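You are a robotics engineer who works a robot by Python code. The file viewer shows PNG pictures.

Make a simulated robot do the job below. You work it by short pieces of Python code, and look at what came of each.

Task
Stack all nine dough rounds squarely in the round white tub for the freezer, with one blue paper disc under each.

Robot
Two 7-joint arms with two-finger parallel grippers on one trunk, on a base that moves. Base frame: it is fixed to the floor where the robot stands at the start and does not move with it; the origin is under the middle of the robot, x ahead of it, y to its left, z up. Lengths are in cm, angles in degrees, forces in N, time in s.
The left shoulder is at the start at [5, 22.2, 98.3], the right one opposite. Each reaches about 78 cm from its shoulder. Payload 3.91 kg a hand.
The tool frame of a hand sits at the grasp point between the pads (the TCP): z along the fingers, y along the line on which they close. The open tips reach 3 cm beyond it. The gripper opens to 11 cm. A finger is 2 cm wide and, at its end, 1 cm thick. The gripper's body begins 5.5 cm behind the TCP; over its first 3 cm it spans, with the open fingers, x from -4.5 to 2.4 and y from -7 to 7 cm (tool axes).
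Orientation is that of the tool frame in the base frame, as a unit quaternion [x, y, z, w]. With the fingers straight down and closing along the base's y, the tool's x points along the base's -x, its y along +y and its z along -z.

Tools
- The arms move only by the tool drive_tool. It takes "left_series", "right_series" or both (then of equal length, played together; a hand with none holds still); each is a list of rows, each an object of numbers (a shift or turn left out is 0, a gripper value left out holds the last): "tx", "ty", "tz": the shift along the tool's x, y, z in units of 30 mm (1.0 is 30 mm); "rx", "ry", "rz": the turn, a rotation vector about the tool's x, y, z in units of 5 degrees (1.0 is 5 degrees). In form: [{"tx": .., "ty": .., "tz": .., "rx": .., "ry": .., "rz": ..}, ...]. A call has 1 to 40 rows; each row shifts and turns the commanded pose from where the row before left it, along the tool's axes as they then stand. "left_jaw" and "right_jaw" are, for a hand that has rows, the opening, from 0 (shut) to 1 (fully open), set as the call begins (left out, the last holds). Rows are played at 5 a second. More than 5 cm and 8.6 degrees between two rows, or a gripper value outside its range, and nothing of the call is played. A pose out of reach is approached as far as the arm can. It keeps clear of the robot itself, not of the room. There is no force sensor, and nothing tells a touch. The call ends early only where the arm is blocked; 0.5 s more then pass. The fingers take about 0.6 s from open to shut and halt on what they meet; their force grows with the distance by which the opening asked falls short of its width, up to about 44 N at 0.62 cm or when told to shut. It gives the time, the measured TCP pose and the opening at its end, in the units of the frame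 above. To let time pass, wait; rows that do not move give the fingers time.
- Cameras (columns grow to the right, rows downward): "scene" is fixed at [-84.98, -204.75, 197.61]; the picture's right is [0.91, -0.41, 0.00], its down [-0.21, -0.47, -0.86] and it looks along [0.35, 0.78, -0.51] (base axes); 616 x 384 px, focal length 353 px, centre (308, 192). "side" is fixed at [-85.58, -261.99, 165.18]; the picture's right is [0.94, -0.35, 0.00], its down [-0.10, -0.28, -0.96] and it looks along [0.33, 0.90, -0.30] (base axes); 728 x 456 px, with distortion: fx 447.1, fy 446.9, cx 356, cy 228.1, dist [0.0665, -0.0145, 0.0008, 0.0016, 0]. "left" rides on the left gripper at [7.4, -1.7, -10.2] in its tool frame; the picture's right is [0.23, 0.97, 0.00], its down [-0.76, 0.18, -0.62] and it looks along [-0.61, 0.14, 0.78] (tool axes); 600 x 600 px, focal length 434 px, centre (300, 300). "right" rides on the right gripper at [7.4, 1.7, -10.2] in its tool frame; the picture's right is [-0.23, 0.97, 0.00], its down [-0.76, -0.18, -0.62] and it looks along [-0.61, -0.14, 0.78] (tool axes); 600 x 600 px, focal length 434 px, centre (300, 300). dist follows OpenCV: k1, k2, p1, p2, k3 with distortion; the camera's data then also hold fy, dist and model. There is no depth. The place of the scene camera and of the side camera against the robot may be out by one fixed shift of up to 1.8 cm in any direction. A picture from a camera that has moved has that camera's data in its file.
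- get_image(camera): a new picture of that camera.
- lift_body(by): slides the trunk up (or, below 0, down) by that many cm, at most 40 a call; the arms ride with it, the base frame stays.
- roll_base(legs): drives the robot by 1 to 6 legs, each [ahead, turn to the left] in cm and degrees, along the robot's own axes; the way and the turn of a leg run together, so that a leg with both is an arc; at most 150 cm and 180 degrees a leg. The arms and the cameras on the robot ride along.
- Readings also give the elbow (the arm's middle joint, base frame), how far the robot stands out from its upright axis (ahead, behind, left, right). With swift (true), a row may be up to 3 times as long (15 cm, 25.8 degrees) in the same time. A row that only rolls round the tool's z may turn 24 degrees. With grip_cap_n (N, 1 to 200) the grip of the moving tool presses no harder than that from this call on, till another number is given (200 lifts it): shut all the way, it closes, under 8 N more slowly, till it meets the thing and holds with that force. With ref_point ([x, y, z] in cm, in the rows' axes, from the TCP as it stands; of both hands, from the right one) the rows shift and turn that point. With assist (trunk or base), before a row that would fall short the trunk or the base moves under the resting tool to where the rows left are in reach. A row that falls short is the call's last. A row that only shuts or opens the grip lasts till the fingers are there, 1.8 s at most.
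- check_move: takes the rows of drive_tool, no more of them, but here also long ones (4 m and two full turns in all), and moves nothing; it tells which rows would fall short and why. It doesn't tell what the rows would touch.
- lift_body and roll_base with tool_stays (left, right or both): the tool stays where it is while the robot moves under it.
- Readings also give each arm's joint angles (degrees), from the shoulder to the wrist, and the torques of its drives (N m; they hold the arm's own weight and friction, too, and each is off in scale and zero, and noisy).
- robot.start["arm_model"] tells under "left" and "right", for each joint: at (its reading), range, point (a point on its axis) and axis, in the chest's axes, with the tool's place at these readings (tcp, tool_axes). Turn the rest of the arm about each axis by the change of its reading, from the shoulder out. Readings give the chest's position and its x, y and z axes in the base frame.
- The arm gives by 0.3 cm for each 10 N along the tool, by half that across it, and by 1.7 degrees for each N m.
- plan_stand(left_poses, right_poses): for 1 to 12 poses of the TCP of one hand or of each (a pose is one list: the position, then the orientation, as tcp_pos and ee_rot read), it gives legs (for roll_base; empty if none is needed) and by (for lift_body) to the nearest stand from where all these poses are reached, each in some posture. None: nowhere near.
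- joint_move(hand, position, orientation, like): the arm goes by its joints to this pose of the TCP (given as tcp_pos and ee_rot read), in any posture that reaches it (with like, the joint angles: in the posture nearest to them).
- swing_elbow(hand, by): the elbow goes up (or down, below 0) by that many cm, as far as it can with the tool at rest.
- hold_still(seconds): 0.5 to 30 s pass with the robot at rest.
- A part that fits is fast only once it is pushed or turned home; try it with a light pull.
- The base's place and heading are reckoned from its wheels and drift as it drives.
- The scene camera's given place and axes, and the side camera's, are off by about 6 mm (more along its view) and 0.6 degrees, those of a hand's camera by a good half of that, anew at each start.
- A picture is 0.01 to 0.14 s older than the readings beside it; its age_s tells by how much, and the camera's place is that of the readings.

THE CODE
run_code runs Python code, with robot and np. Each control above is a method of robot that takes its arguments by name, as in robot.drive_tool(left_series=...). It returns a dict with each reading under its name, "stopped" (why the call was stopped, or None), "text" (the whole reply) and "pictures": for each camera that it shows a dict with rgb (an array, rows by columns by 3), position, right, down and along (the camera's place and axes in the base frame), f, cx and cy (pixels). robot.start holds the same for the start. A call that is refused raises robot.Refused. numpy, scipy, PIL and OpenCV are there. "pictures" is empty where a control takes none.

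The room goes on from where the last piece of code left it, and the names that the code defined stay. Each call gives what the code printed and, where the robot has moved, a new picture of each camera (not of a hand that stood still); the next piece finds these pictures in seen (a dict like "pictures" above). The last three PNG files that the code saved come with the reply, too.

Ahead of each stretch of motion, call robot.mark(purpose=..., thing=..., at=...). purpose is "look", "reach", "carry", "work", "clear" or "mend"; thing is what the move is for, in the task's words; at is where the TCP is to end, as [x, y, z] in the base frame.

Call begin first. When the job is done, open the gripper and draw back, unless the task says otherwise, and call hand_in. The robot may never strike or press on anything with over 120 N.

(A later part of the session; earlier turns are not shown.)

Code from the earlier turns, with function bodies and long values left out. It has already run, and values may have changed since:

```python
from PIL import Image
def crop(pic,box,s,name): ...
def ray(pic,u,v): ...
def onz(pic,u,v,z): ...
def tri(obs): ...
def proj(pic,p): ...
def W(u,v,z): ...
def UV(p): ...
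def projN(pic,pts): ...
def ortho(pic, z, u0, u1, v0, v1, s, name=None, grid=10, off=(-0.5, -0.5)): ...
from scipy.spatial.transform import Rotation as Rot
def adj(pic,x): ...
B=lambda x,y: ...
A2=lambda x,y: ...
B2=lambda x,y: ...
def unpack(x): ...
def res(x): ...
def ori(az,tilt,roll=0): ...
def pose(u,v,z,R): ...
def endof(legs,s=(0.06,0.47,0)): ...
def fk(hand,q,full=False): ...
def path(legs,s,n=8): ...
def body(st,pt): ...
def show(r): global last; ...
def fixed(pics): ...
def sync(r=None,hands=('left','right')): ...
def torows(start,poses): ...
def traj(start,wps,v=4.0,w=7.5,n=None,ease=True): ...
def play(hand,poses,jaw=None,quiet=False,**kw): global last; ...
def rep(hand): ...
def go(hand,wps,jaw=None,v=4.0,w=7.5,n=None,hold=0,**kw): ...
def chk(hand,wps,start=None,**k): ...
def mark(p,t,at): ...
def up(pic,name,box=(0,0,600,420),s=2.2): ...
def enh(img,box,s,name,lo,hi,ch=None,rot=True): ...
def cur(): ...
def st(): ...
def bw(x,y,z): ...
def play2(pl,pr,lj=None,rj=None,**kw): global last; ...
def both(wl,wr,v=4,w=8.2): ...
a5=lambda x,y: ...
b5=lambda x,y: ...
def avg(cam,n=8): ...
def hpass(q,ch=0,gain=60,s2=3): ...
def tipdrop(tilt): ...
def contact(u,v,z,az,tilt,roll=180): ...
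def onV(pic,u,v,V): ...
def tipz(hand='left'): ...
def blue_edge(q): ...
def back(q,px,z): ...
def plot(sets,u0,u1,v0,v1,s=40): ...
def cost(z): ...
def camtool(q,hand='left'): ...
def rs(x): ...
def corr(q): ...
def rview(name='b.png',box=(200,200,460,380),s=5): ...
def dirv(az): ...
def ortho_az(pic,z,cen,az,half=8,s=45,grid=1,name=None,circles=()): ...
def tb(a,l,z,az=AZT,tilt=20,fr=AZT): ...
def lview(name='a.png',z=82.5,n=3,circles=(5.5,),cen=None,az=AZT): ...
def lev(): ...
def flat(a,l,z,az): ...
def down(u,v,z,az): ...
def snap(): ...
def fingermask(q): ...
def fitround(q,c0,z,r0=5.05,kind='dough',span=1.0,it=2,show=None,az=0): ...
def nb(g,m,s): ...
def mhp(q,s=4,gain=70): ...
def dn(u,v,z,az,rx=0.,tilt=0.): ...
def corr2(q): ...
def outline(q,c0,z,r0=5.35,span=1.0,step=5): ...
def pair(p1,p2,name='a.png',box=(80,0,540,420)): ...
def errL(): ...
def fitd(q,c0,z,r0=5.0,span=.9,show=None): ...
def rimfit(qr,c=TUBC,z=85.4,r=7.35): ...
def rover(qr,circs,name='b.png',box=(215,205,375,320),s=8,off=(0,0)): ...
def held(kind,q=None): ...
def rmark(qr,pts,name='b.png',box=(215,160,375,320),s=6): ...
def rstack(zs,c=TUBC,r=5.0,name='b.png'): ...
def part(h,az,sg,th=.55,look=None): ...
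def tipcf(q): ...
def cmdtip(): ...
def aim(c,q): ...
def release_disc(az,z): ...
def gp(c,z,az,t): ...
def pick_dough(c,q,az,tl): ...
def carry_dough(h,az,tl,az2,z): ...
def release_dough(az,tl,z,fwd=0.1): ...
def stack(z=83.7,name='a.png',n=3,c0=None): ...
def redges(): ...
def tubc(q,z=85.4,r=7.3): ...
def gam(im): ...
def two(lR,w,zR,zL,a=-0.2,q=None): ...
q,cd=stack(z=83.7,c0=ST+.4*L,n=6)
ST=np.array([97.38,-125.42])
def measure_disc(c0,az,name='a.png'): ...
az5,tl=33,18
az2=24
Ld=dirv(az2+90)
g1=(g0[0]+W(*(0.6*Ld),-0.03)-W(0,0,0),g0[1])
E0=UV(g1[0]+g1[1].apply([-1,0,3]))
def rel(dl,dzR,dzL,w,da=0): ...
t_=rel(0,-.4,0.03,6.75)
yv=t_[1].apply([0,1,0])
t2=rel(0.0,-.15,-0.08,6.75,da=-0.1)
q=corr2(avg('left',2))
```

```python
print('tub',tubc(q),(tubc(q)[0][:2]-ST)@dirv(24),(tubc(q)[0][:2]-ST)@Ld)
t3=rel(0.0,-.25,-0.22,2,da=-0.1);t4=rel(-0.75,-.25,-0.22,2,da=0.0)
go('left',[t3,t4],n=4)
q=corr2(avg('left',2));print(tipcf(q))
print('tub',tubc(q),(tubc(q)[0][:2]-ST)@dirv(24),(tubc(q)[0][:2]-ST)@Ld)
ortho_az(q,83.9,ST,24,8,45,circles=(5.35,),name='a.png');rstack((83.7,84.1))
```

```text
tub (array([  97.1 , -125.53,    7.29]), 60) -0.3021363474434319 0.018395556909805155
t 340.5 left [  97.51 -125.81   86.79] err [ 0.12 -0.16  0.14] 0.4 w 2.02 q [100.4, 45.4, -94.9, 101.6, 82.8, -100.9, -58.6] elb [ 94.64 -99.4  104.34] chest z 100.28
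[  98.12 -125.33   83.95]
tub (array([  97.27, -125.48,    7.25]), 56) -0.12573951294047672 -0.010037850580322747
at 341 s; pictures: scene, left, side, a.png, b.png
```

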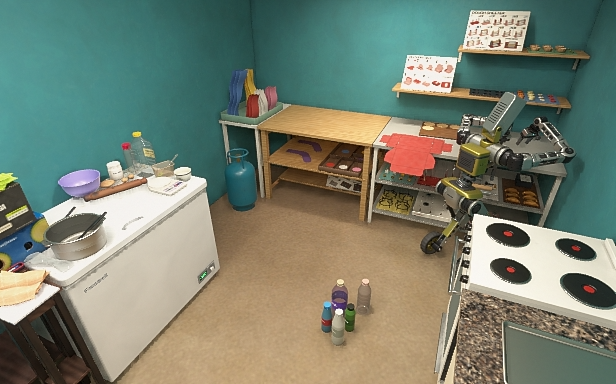

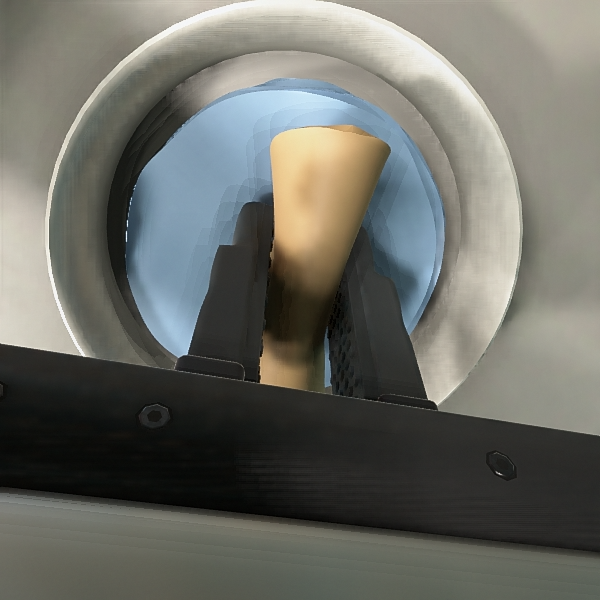

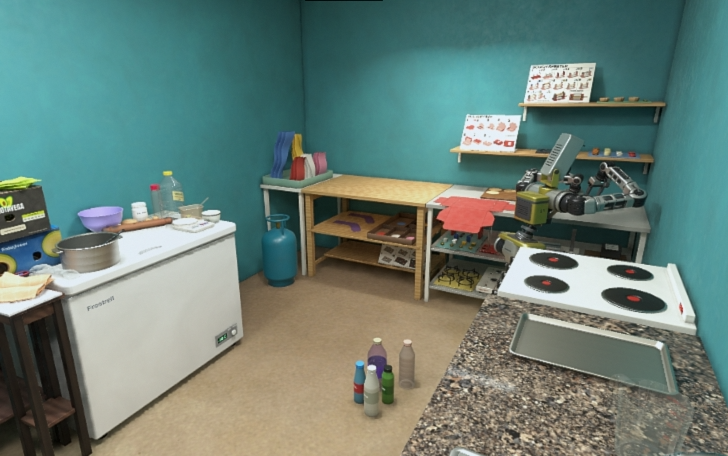

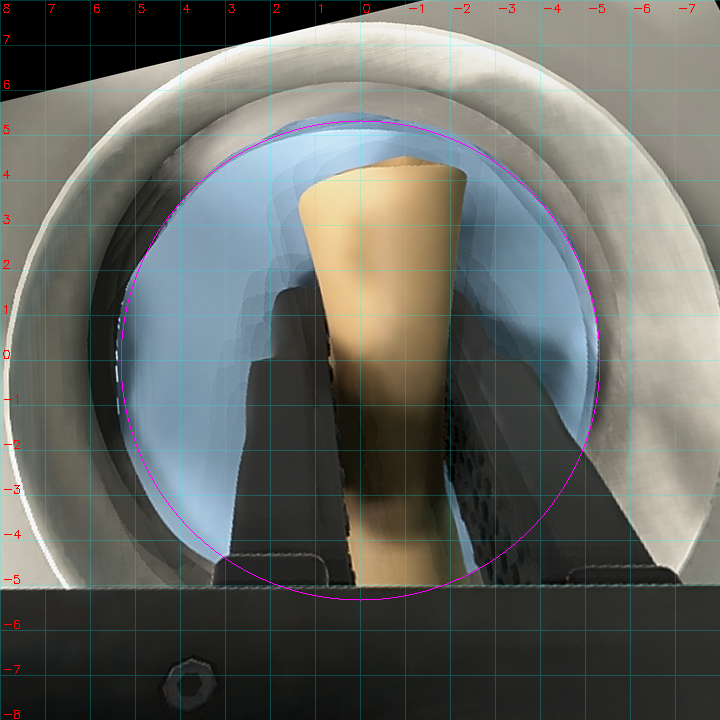

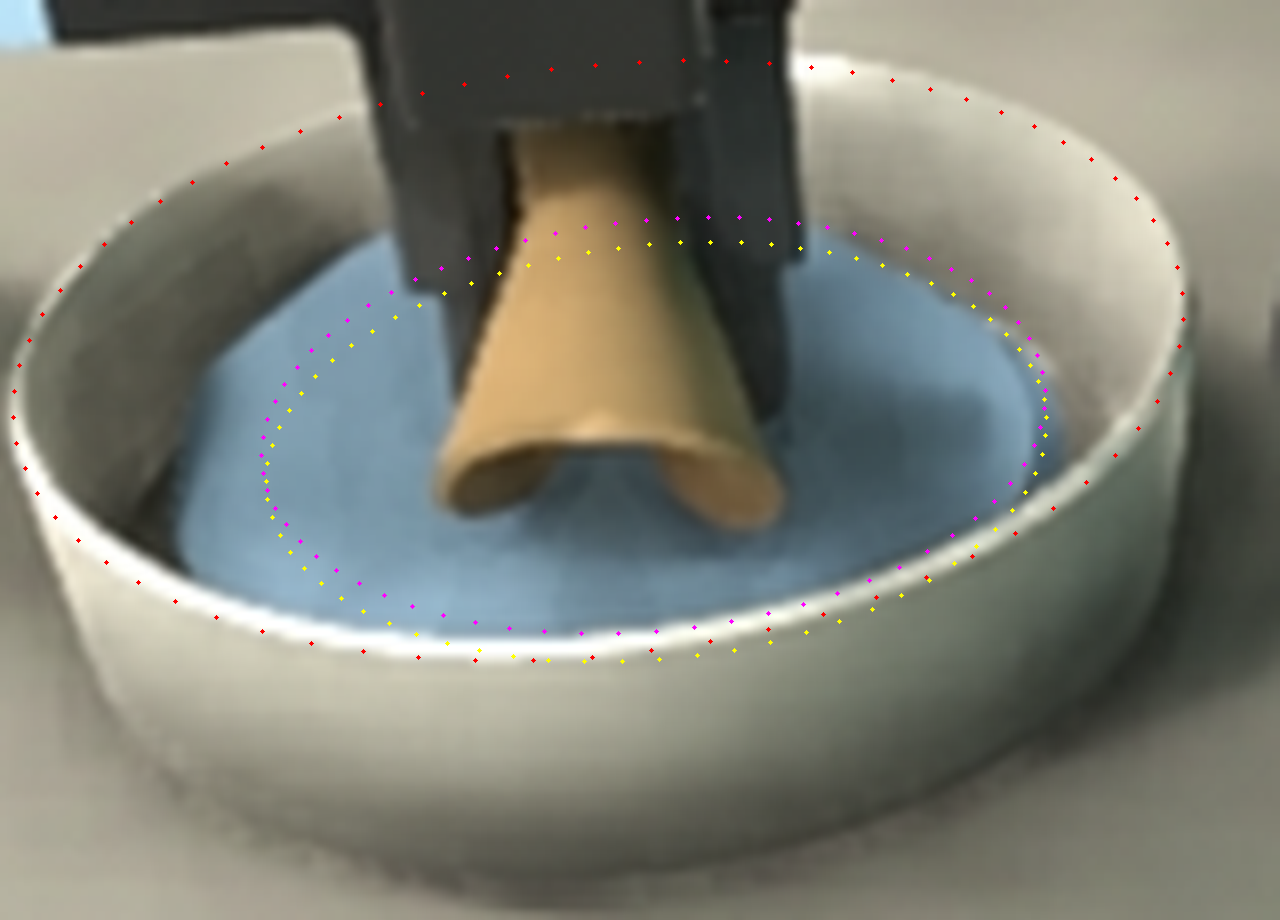

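```python
t5=rel(-0.42,2.8,2.8,2,da=0.3)
go('left',[rel(-0.72,.8,.8,2,da=0.05),t5],v=1.5)
q=corr2(avg('left',3));t=tipcf(q);tb=tubc(q);print(t,tb)
print('tips rel tub a,l',(t[:2]-tb[0][:2])@dirv(24),(t[:2]-tb[0][:2])@Ld)
ortho_az(q,90.3,tb[0][:2],24,8,45,circles=(5.,),name='a.png');rstack((83.7,84.1))
```

```text
t 341.6 left [  97.53 -125.46   89.76] err [ 0.01 -0.26  0.08] 0.4 w 2.02 q [103.2, 46.1, -93.6, 101.8, 84.8, -103.2, -59.5] elb [ 94.62 -98.85 105.67] chest z 100.61
[  98.02 -124.98   87.04] (array([  97.08, -125.53,    7.32]), 73)
tips rel tub a,l 1.0790255244186375 0.12385368113219666
at 342 s; pictures: scene, left, side, a.png, b.png
```

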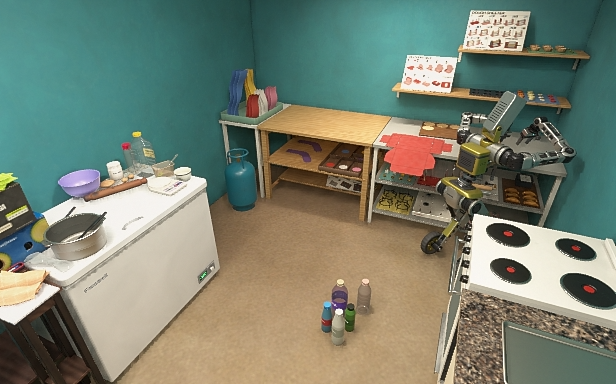

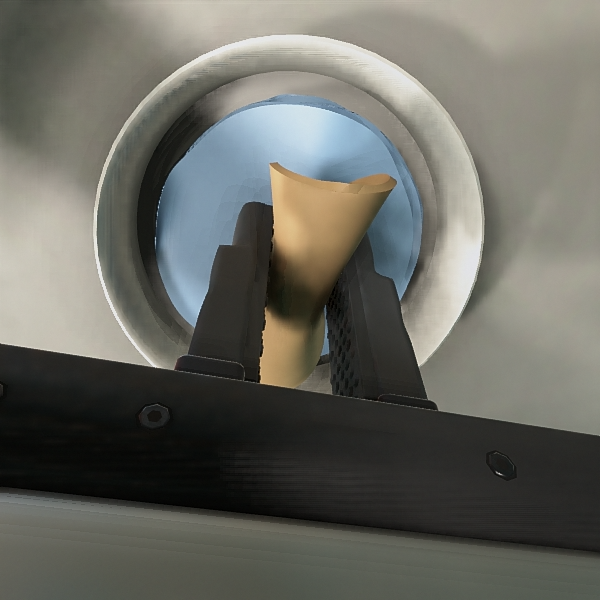

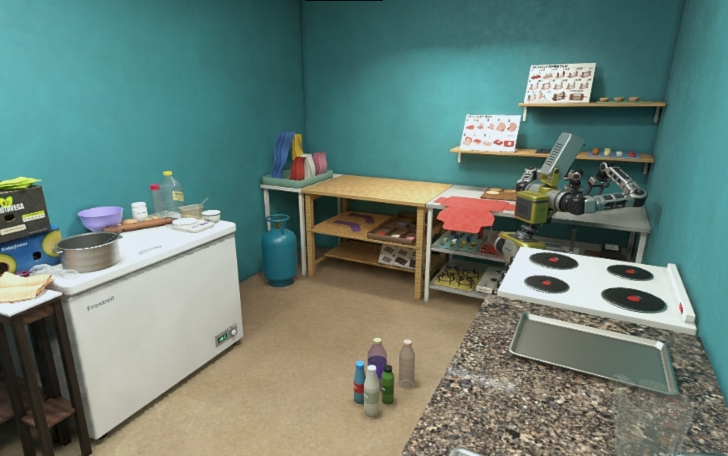

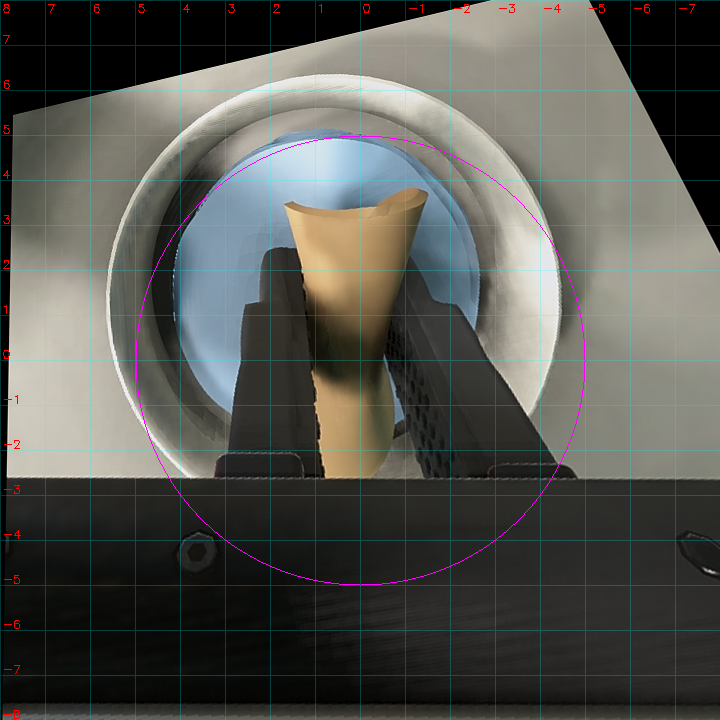

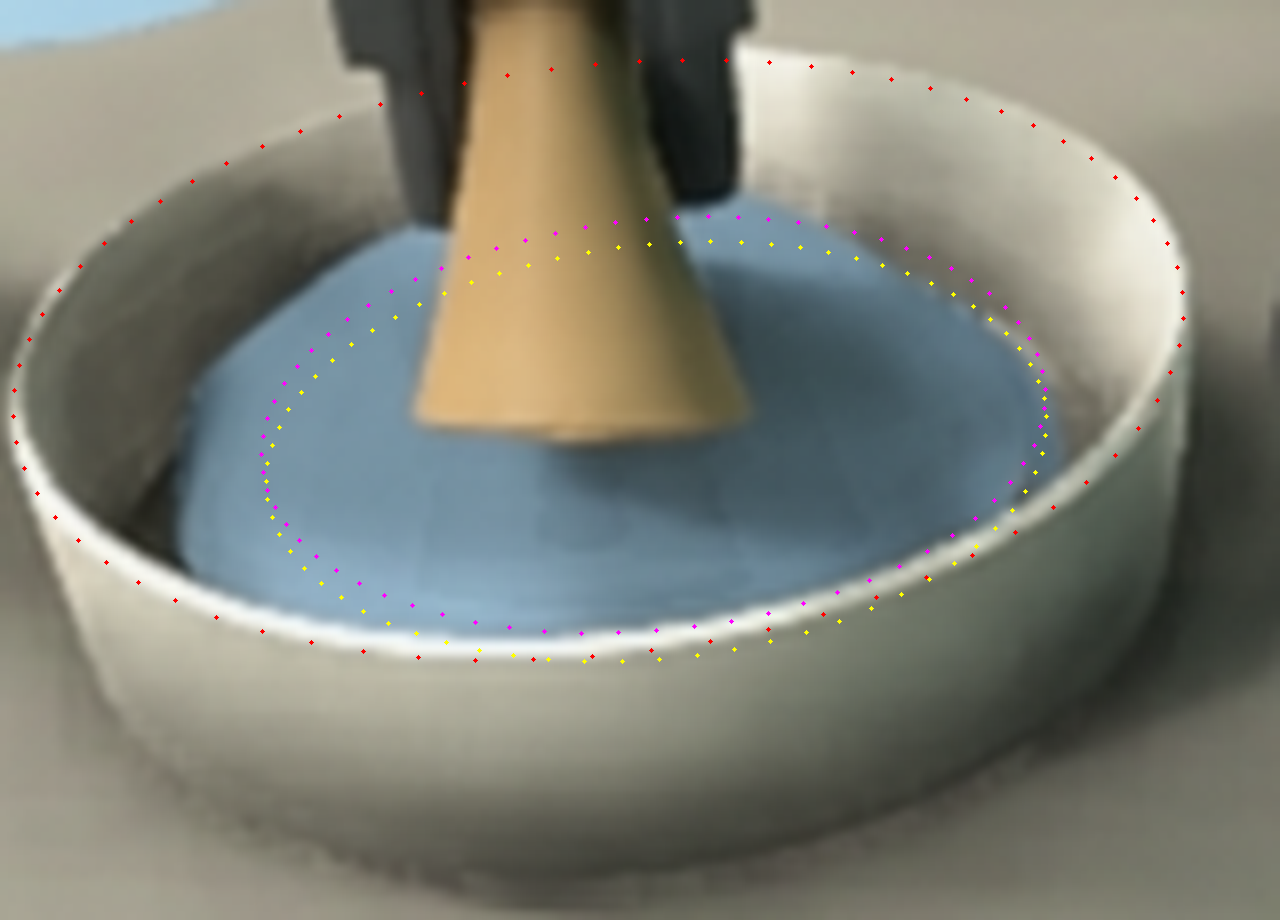

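```python
qr=avg('right',4)
def ray(p,x,y):
    d=np.array(p['along'])+(x-p['cx'])/p['f']*np.array(p['right'])+(y-p['cy'])/p['f']*np.array(p['down']);return np.array(p['position']),d/np.linalg.norm(d)
def al(P):
    u=UV(P);d=u[:2]-tb[0][:2];return np.array([d@dirv(24),d@Ld,u[2]]).round(2)
xr=375-590/8;yr=320-435/8-1.3
o,d=ray(qr,xr,yr)
for zz in(85.5,86,86.5,87,87.5,88):
    P=o+d*(zz-o[2])/d[2];x,y=projN(q,P[None]);print('near',al(P),x.round(),y.round())
o,d=ray(q,335,188)
for zz in(90,91,92,93):
    P=o+d*(zz-o[2])/d[2];x,y=projN(qr,P[None]);print('far',al(P),x.round(),y.round())
Image.fromarray(qr['rgb'][180:360,200:400]).rotate(180).resize((1200,1080),Image.LANCZOS).save('b.png')
Image.fromarray(q['rgb'][130:420,200:440]).resize((960,1160),Image.LANCZOS).save('a.png')
```

```text
near [-2.67 -0.03 85.5 ] [281.] [322.]
near [-3.48 -0.09 86.  ] [279.] [346.]
near [-4.29 -0.16 86.5 ] [277.] [370.]
near [-5.1  -0.23 87.  ] [275.] [395.]
near [-5.92 -0.29 87.5 ] [273.] [421.]
near [-6.73 -0.36 88.  ] [270.] [447.]
far [ 3.21 -0.07 90.  ] [304.] [332.]
far [ 3.3   0.11 91.  ] [307.] [341.]
far [ 3.38  0.28 92.  ] [309.] [351.]
far [ 3.47  0.45 93.  ] [312.] [360.]
at 342 s; pictures: b.png, a.png
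```

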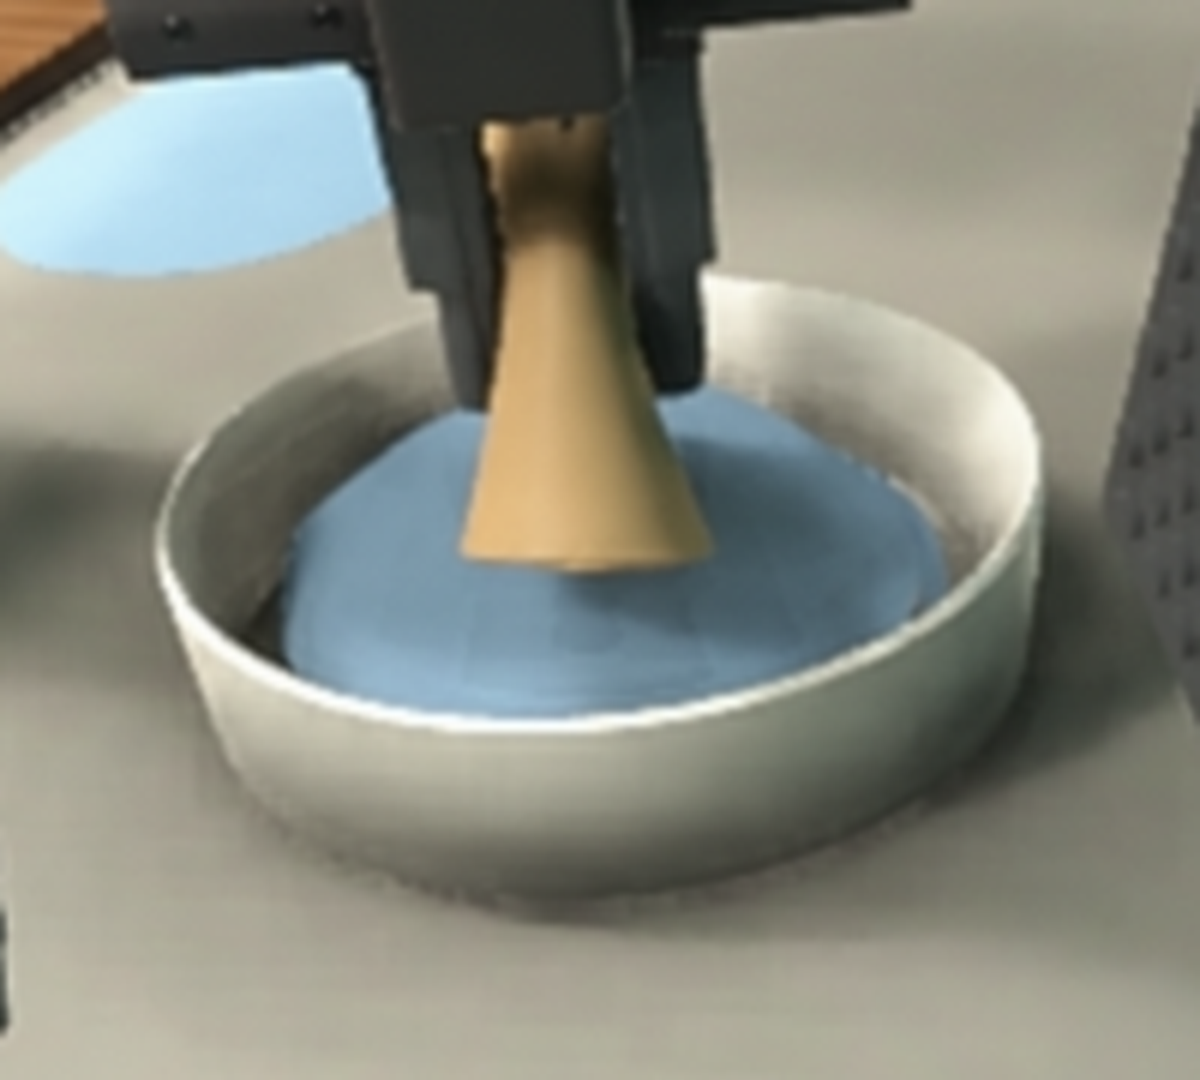

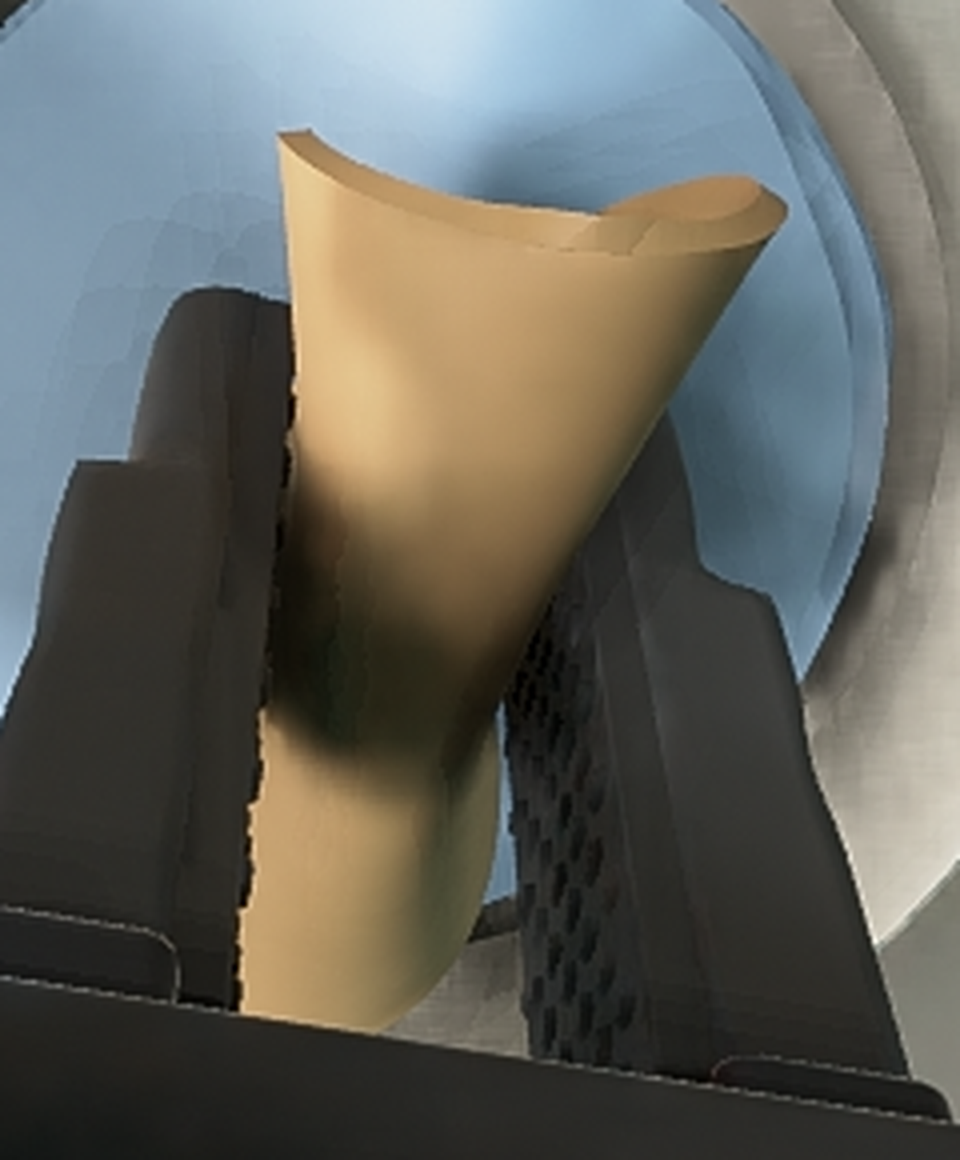

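```python
import linecache
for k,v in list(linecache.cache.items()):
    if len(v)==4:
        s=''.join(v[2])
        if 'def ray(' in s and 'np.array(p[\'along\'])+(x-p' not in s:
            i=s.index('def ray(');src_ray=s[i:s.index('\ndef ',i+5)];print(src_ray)
exec(src_ray)
t6=rel(-0.42,2.7,2.7,2,da=-0.12)
go('left',[t6],n=1)
p1=avg('left',1)
go('left',[t6],jaw=1.0,n=1,hold=1)
q,cd=stack(83.95);tb=tubc(q);print(tb,(cd-tb[0][:2]));rstack((83.9,84.3))
```

```text
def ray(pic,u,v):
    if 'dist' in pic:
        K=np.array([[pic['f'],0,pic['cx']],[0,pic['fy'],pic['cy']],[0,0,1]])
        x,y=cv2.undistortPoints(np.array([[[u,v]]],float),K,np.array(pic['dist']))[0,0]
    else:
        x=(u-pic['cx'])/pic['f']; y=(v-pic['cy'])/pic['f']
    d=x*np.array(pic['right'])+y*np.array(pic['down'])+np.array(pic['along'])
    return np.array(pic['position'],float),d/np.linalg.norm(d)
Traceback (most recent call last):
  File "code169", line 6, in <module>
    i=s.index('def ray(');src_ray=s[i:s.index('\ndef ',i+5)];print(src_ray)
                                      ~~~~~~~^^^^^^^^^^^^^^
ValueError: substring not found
at 342 s; pictures: none, as the robot has not moved
```

```python
exec(src_ray);print('dist' in src_ray)
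t6=rel(-0.42,2.7,2.7,2,da=-0.12)
go('left',[t6],n=1)
p1=avg('left',1)
go('left',[t6],jaw=1.0,n=1,hold=1)
q,cd=stack(83.95);tb=tubc(q);print(tb,(cd-tb[0][:2]));rstack((83.9,84.3))
```

```text
True
t 342.3 left [  97.17 -125.45   89.79] err [ 0.03 -0.08  0.21] 0.4 w 2.02 q [103.1, 45.8, -93.5, 102.1, 85.0, -103.3, -58.8] elb [ 94.29 -99.17 105.33] chest z 100.62
t 343.4 left [  97.15 -125.46   89.81] err [ 0.01 -0.09  0.23] 0.2 w 11.0 q [103.1, 45.7, -93.5, 102.1, 85.0, -103.3, -58.8] elb [ 94.29 -99.17 105.33] chest z 100.62
tips [  97.84 -125.07   86.92] dough [0.18 0.  ] 4.88 90 paper [-0.05  0.05] 5.5 90
(array([  97.27, -125.45,    7.29]), 56) [0.29 0.03]
at 343 s; pictures: scene, left, side, a.png, b.png
```

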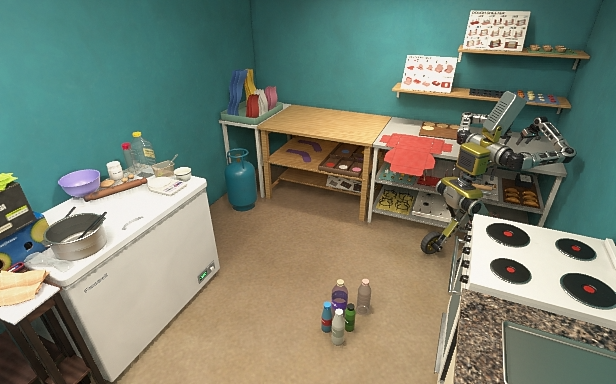

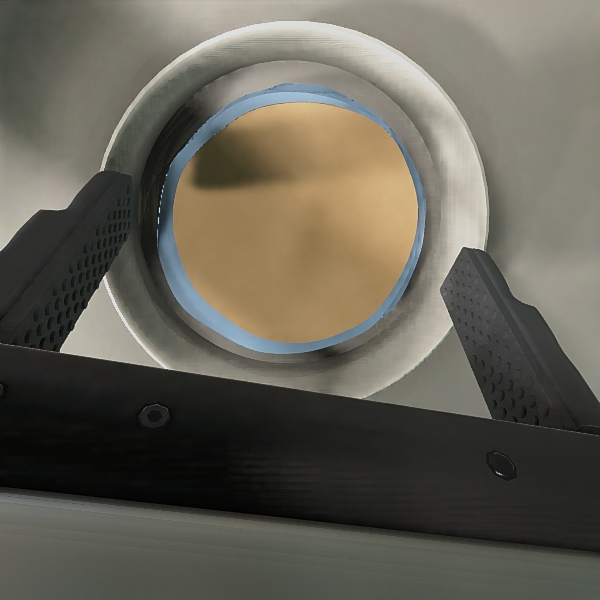

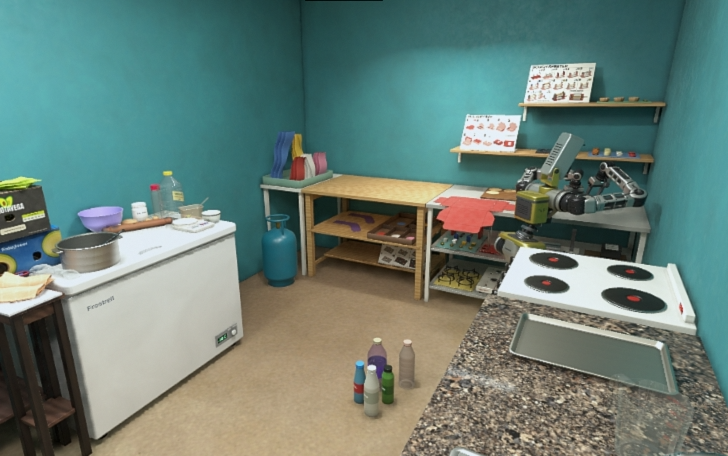

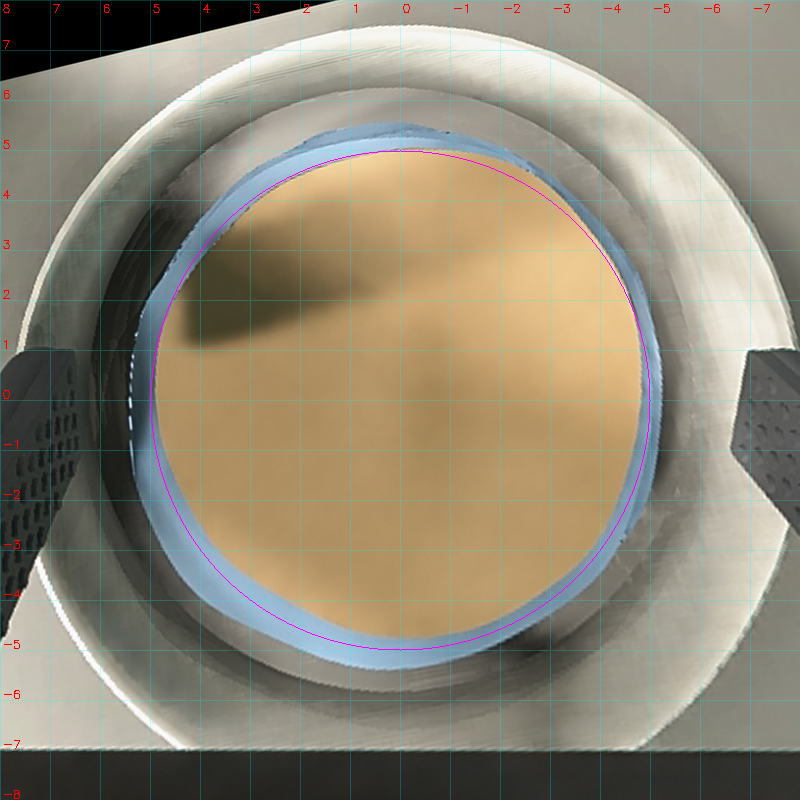

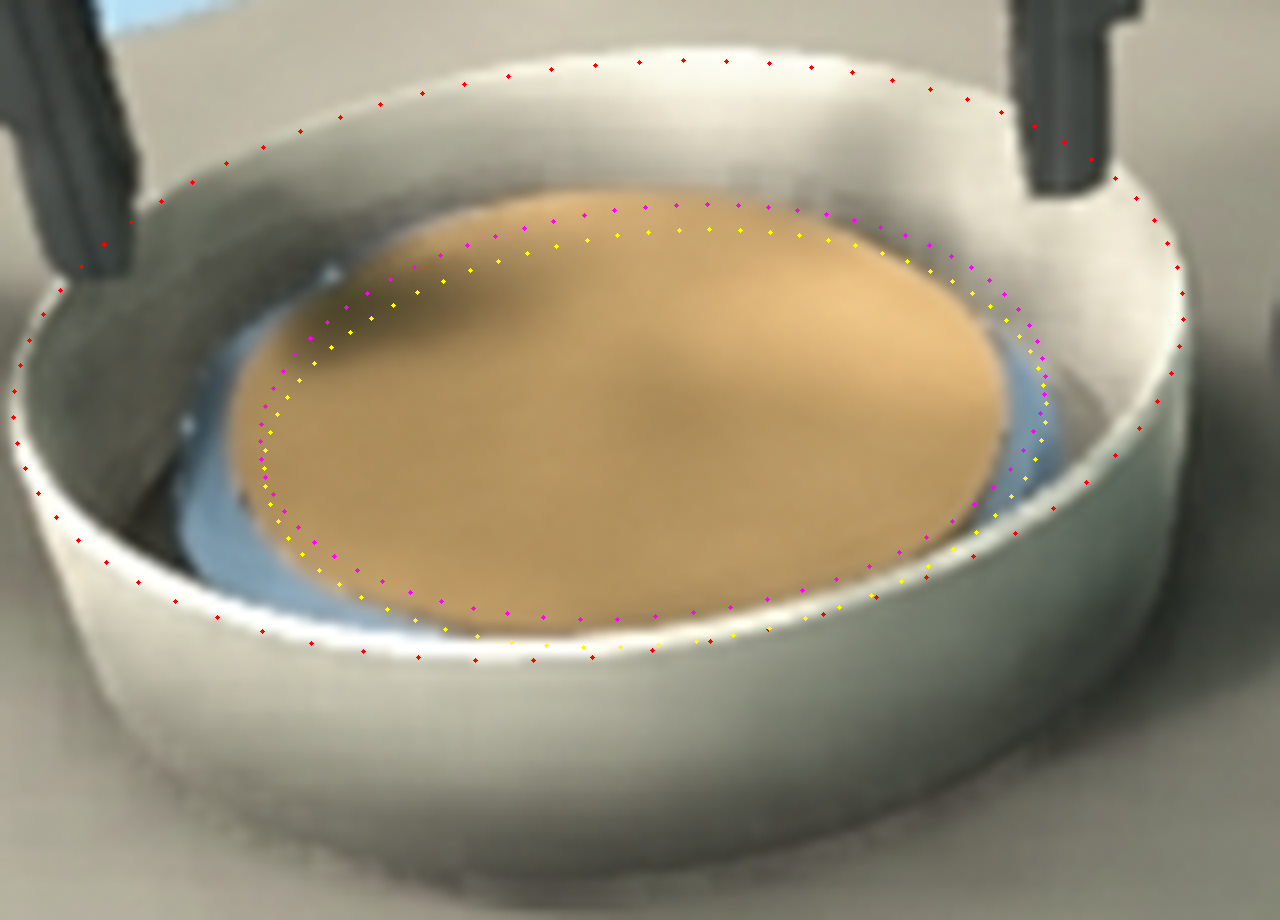

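```python
h0=np.array([117.6,-106.4])
mark('reach','blue paper disc',dn(*h0,81.7,90)[0])
wps=[dn(103,-120,88,42,0,13),dn(113,-109.5,86.8,80,0,2),dn(*h0,84.2,90)]
chk('left',wps)
go('left',wps,jaw=0.32)
q=corr2(avg('left',24));print(tipcf(q))
im=ortho(mhp(q,3),82.1,106,127,-114,-99,50,grid=1);Image.fromarray(im).save('a.png')
```

```text
every row is in reach
t 346.0 left [ 117.85 -106.51   86.98] err [ 0.25 -0.11 -0.22] 0.4 w 3.53 q [97.0, 62.3, -89.6, 56.2, 89.5, -97.5, -53.1] elb [ 93.84 -90.87 102.5 ] chest z 100.56
[ 117.61 -106.49   84.15]
at 346 s; pictures: scene, left, side, a.png
```

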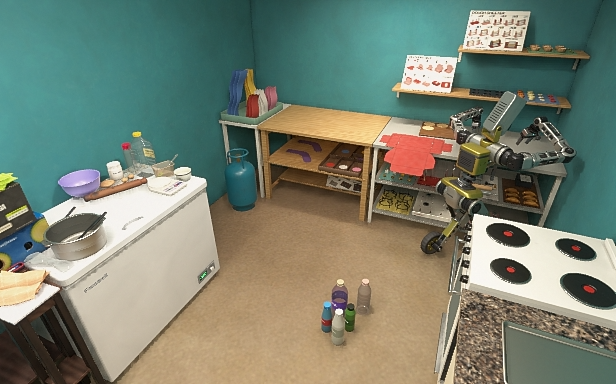

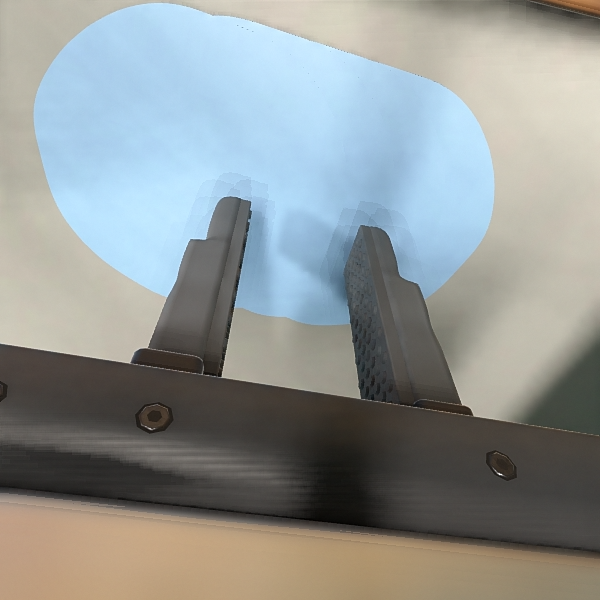

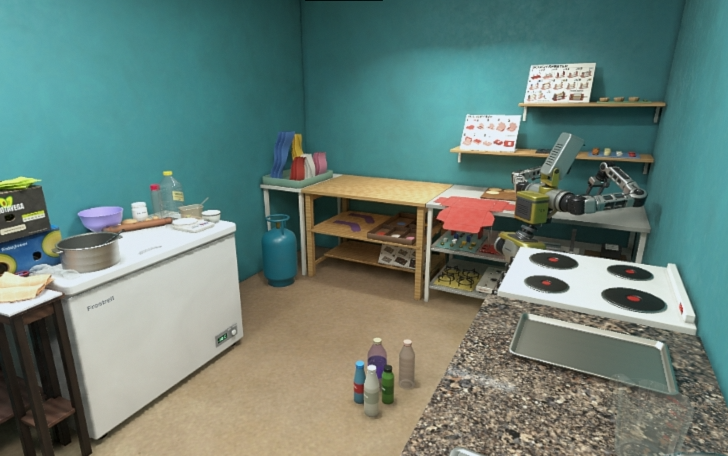

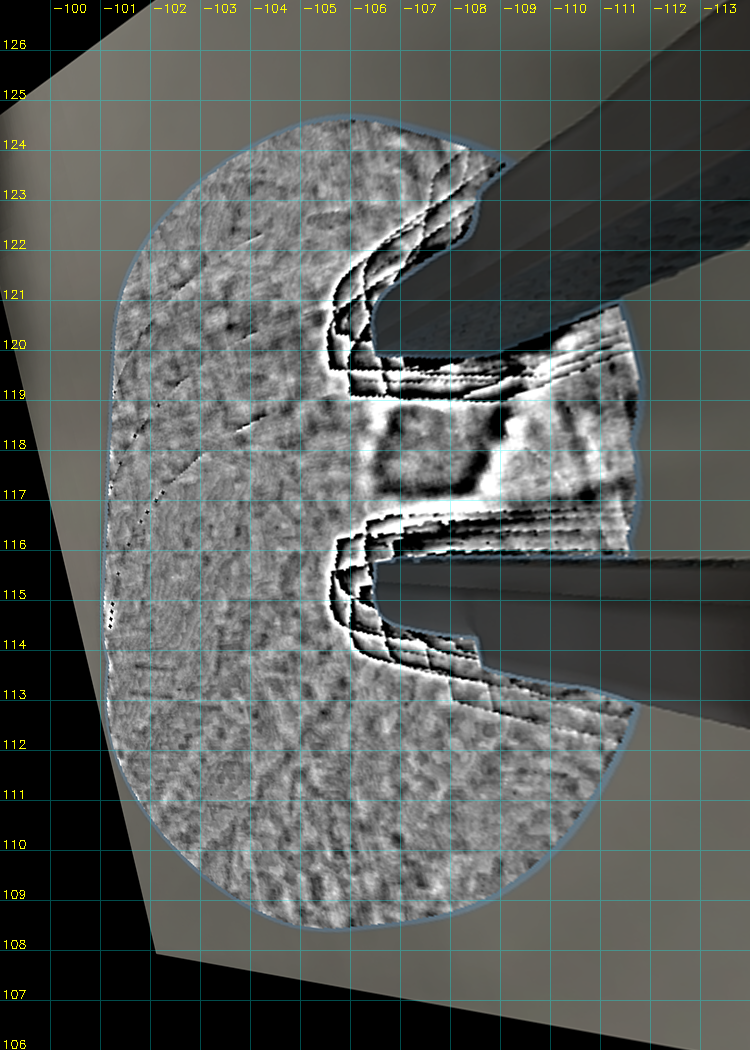

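```python
h=aim((117.8,-106.3),q);g=dn(*h,81.7,90,0.33)
mark('work','blue paper disc',dn(h[0]-7,h[1],81.7,90)[0])
go('left',[dn(*h,82.8,90,.33),g],v=1.3);print('lev',lev())
q1=corr2(avg('left',4));print(tipcf(q1))
go('left',[g],jaw=0.55)
q=corr2(avg('left',16));print(tipcf(q))
Image.fromarray(np.hstack([ortho(q1,82.1,104,128,-114,-99,40,grid=1),ortho(mhp(q,3),82.1,104,128,-114,-99,40,grid=1)])).save('a.png')
```

```text
t 346.8 left [ 118.01 -106.3    85.12] err [ 0.2  -0.09  0.42] 0.5 w 3.54 q [95.7, 62.9, -92.2, 56.4, 91.0, -93.8, -53.5] elb [ 93.89 -90.66 101.97] chest z 100.65
lev -0.17
[ 117.9  -106.22   82.26]
t 347.4 left [ 118.   -106.3    85.11] err [ 0.19 -0.1   0.41] 0.2 w 5.98 q [95.7, 62.6, -92.3, 56.3, 90.8, -94.0, -53.3] elb [ 93.68 -90.84 101.9 ] chest z 100.69
[ 117.87 -106.4    82.18]
at 347 s; pictures: scene, left, side, a.png
```

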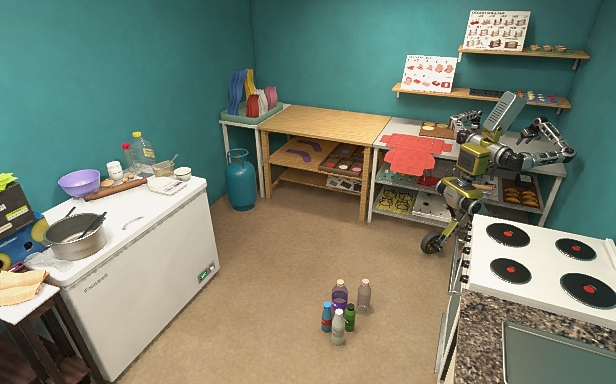

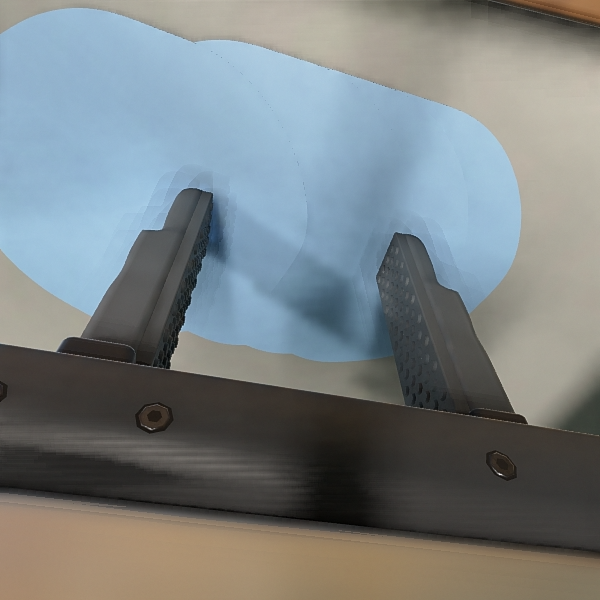

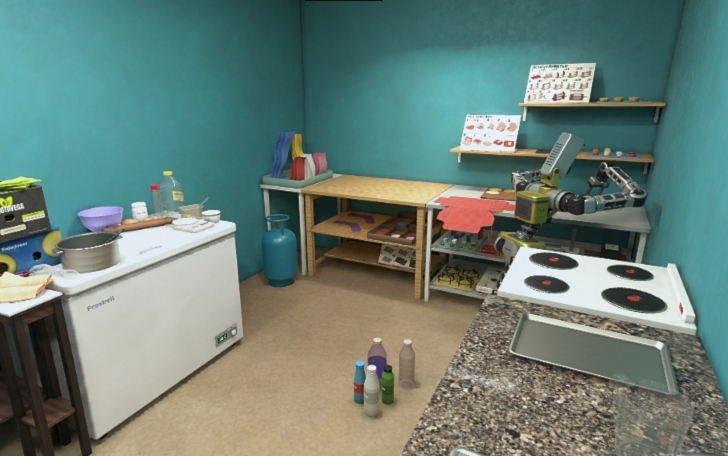

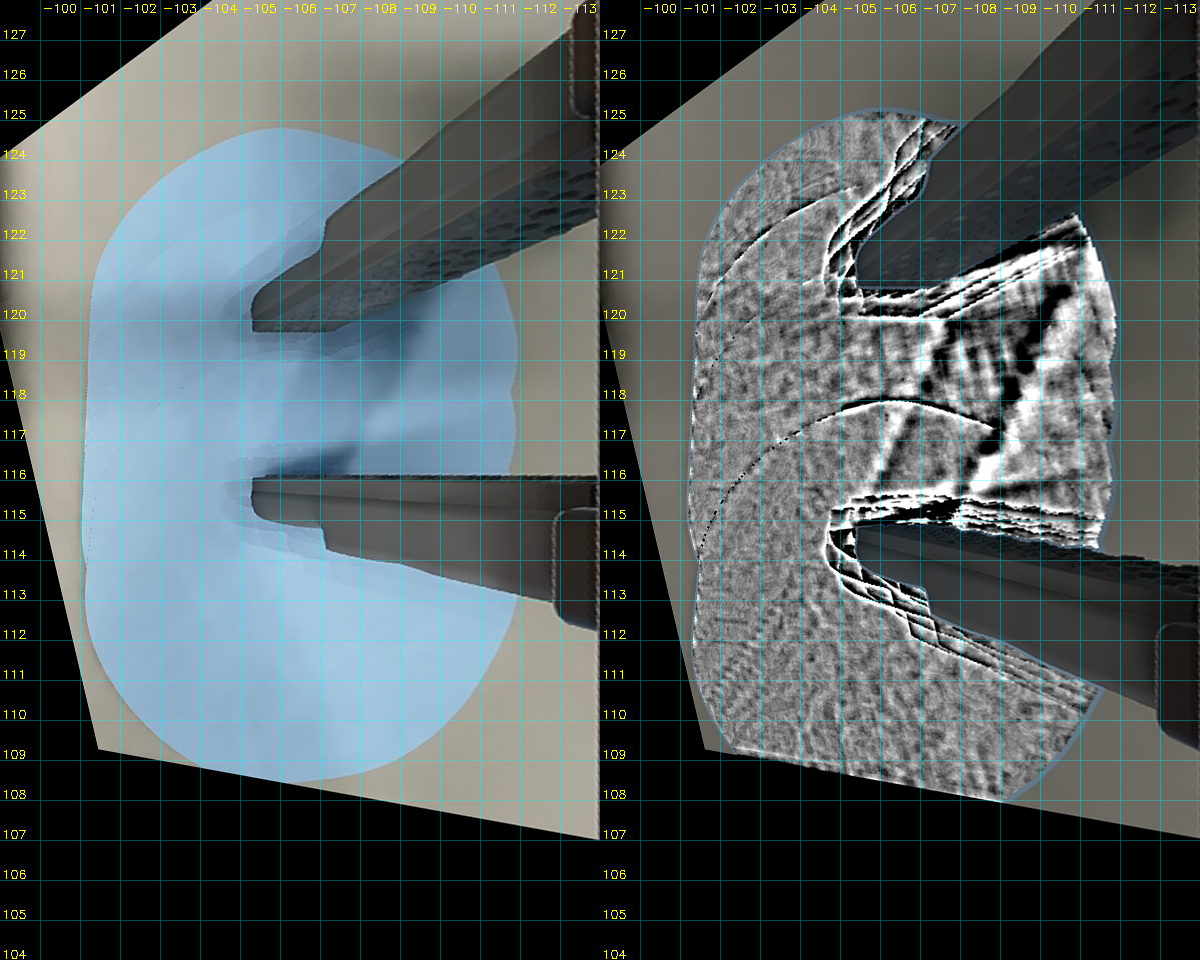

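```python
g=dn(*h,81.7,90,0.5)
go('left',[g],n=1,quiet=True)
go('left',[dn(h[0]-7,h[1]-0.5,81.7,90,0.45)],jaw=1.0,v=1.6)
q=corr2(avg('left',16));print(tipcf(q),lev())
Image.fromarray(np.hstack([ortho(q,82.1,98,122,-114,-99,40,grid=1),ortho(mhp(q,3),82.1,98,122,-114,-99,40,grid=1)])).save('a.png')
```

```text
t 349.4 left [ 110.99 -106.77   85.13] err [ 0.18 -0.07  0.43] 0.6 w 10.98 q [95.5, 73.9, -90.6, 83.0, 90.9, -94.7, -38.0] elb [ 91.84 -85.53 101.64] chest z 100.68
[ 110.84 -106.74   82.16] 0.09
at 349 s; pictures: scene, left, side, a.png
```

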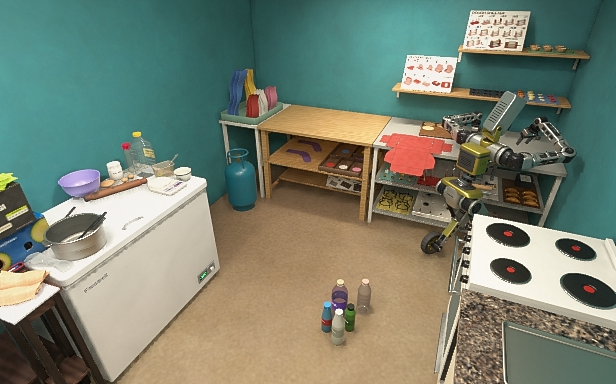

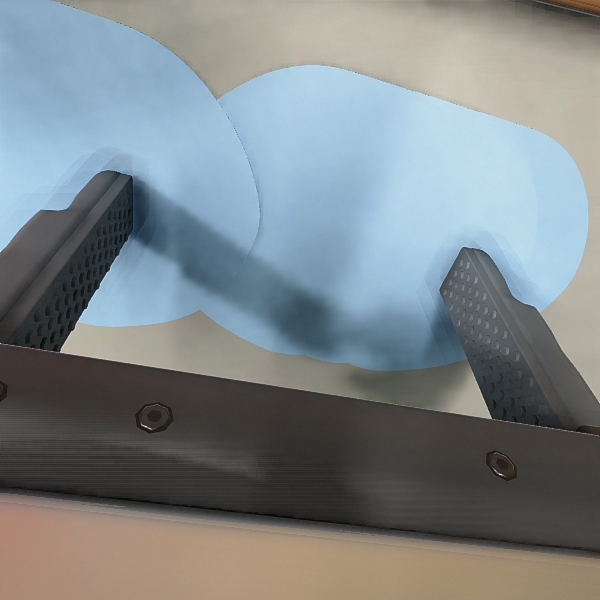

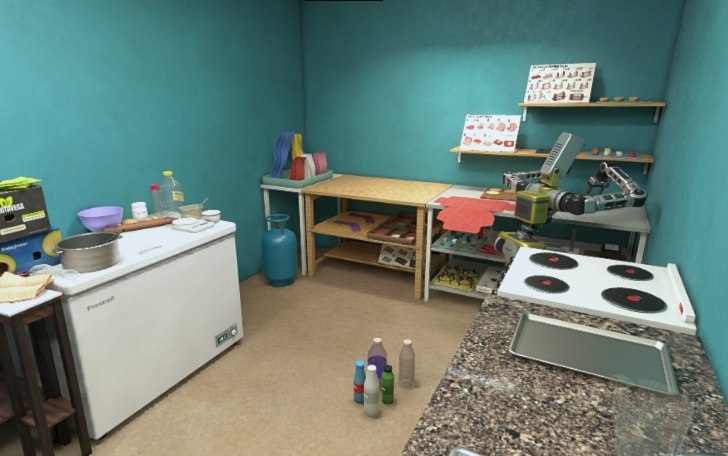

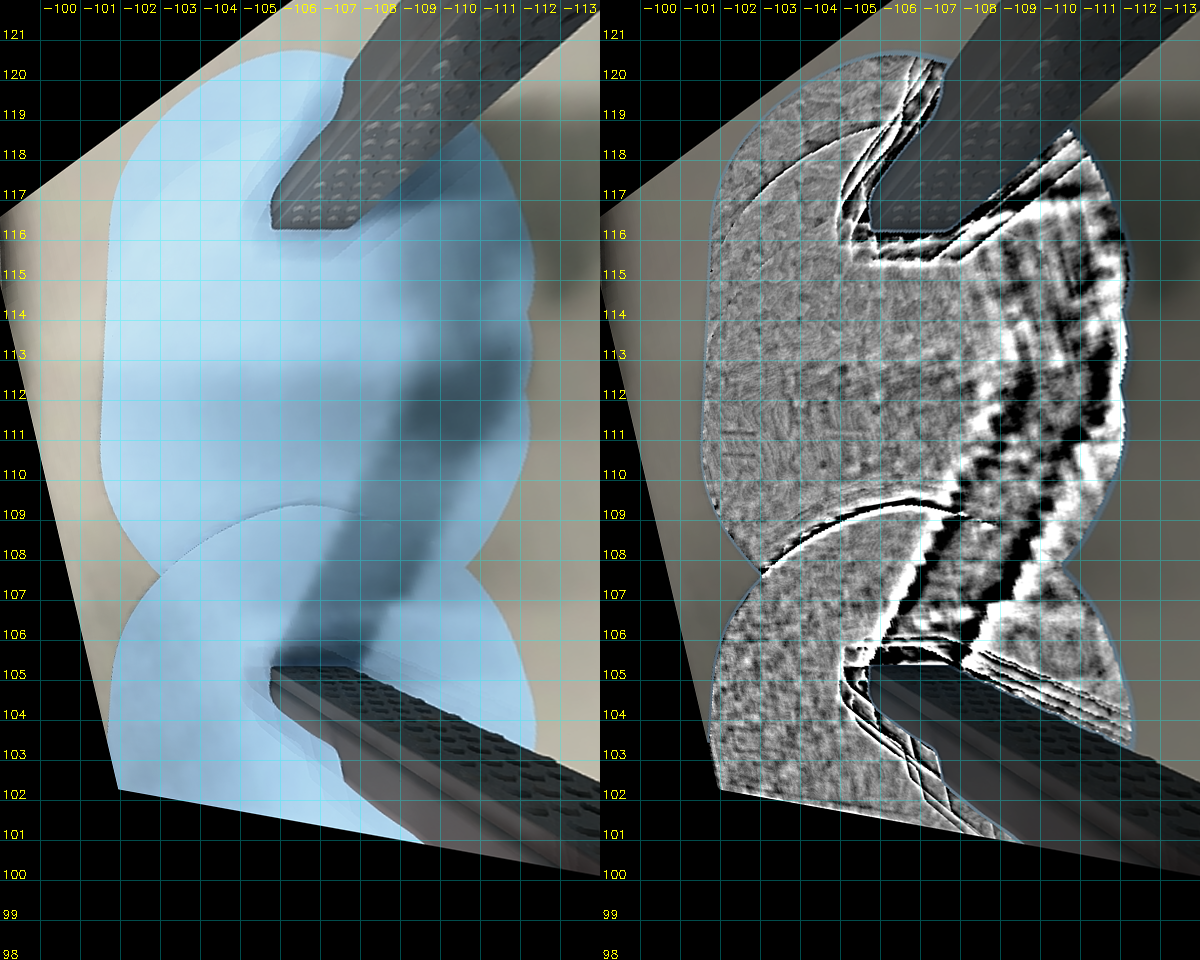

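```python
az=12;c0=np.array([104.0,-107.0])
mark('reach','blue paper disc',dn(*c0,81.9,az)[0])
go('left',[dn(h[0]-7,h[1]-.5,83.2,89),dn(107.5,-107,85,52),dn(*c0,84.2,az)],v=3)
c,q=measure_disc(c0,az)
```

```text
t 352.1 left [ 104.11 -107.24   87.27] err [ 0.11 -0.24  0.07] 0.2 w 10.95 q [99.7, 80.4, -90.1, 101.4, 93.5, -98.8, -103.8] elb [ 90.12 -82.48 101.33] chest z 100.62
fit [ 103.7 -107.1] 5.41 68 width 10.87 grip at [ 103.7  -107.11] tips [ 103.98 -107.26   84.48]
at 352 s; pictures: scene, left, side, a.png
```

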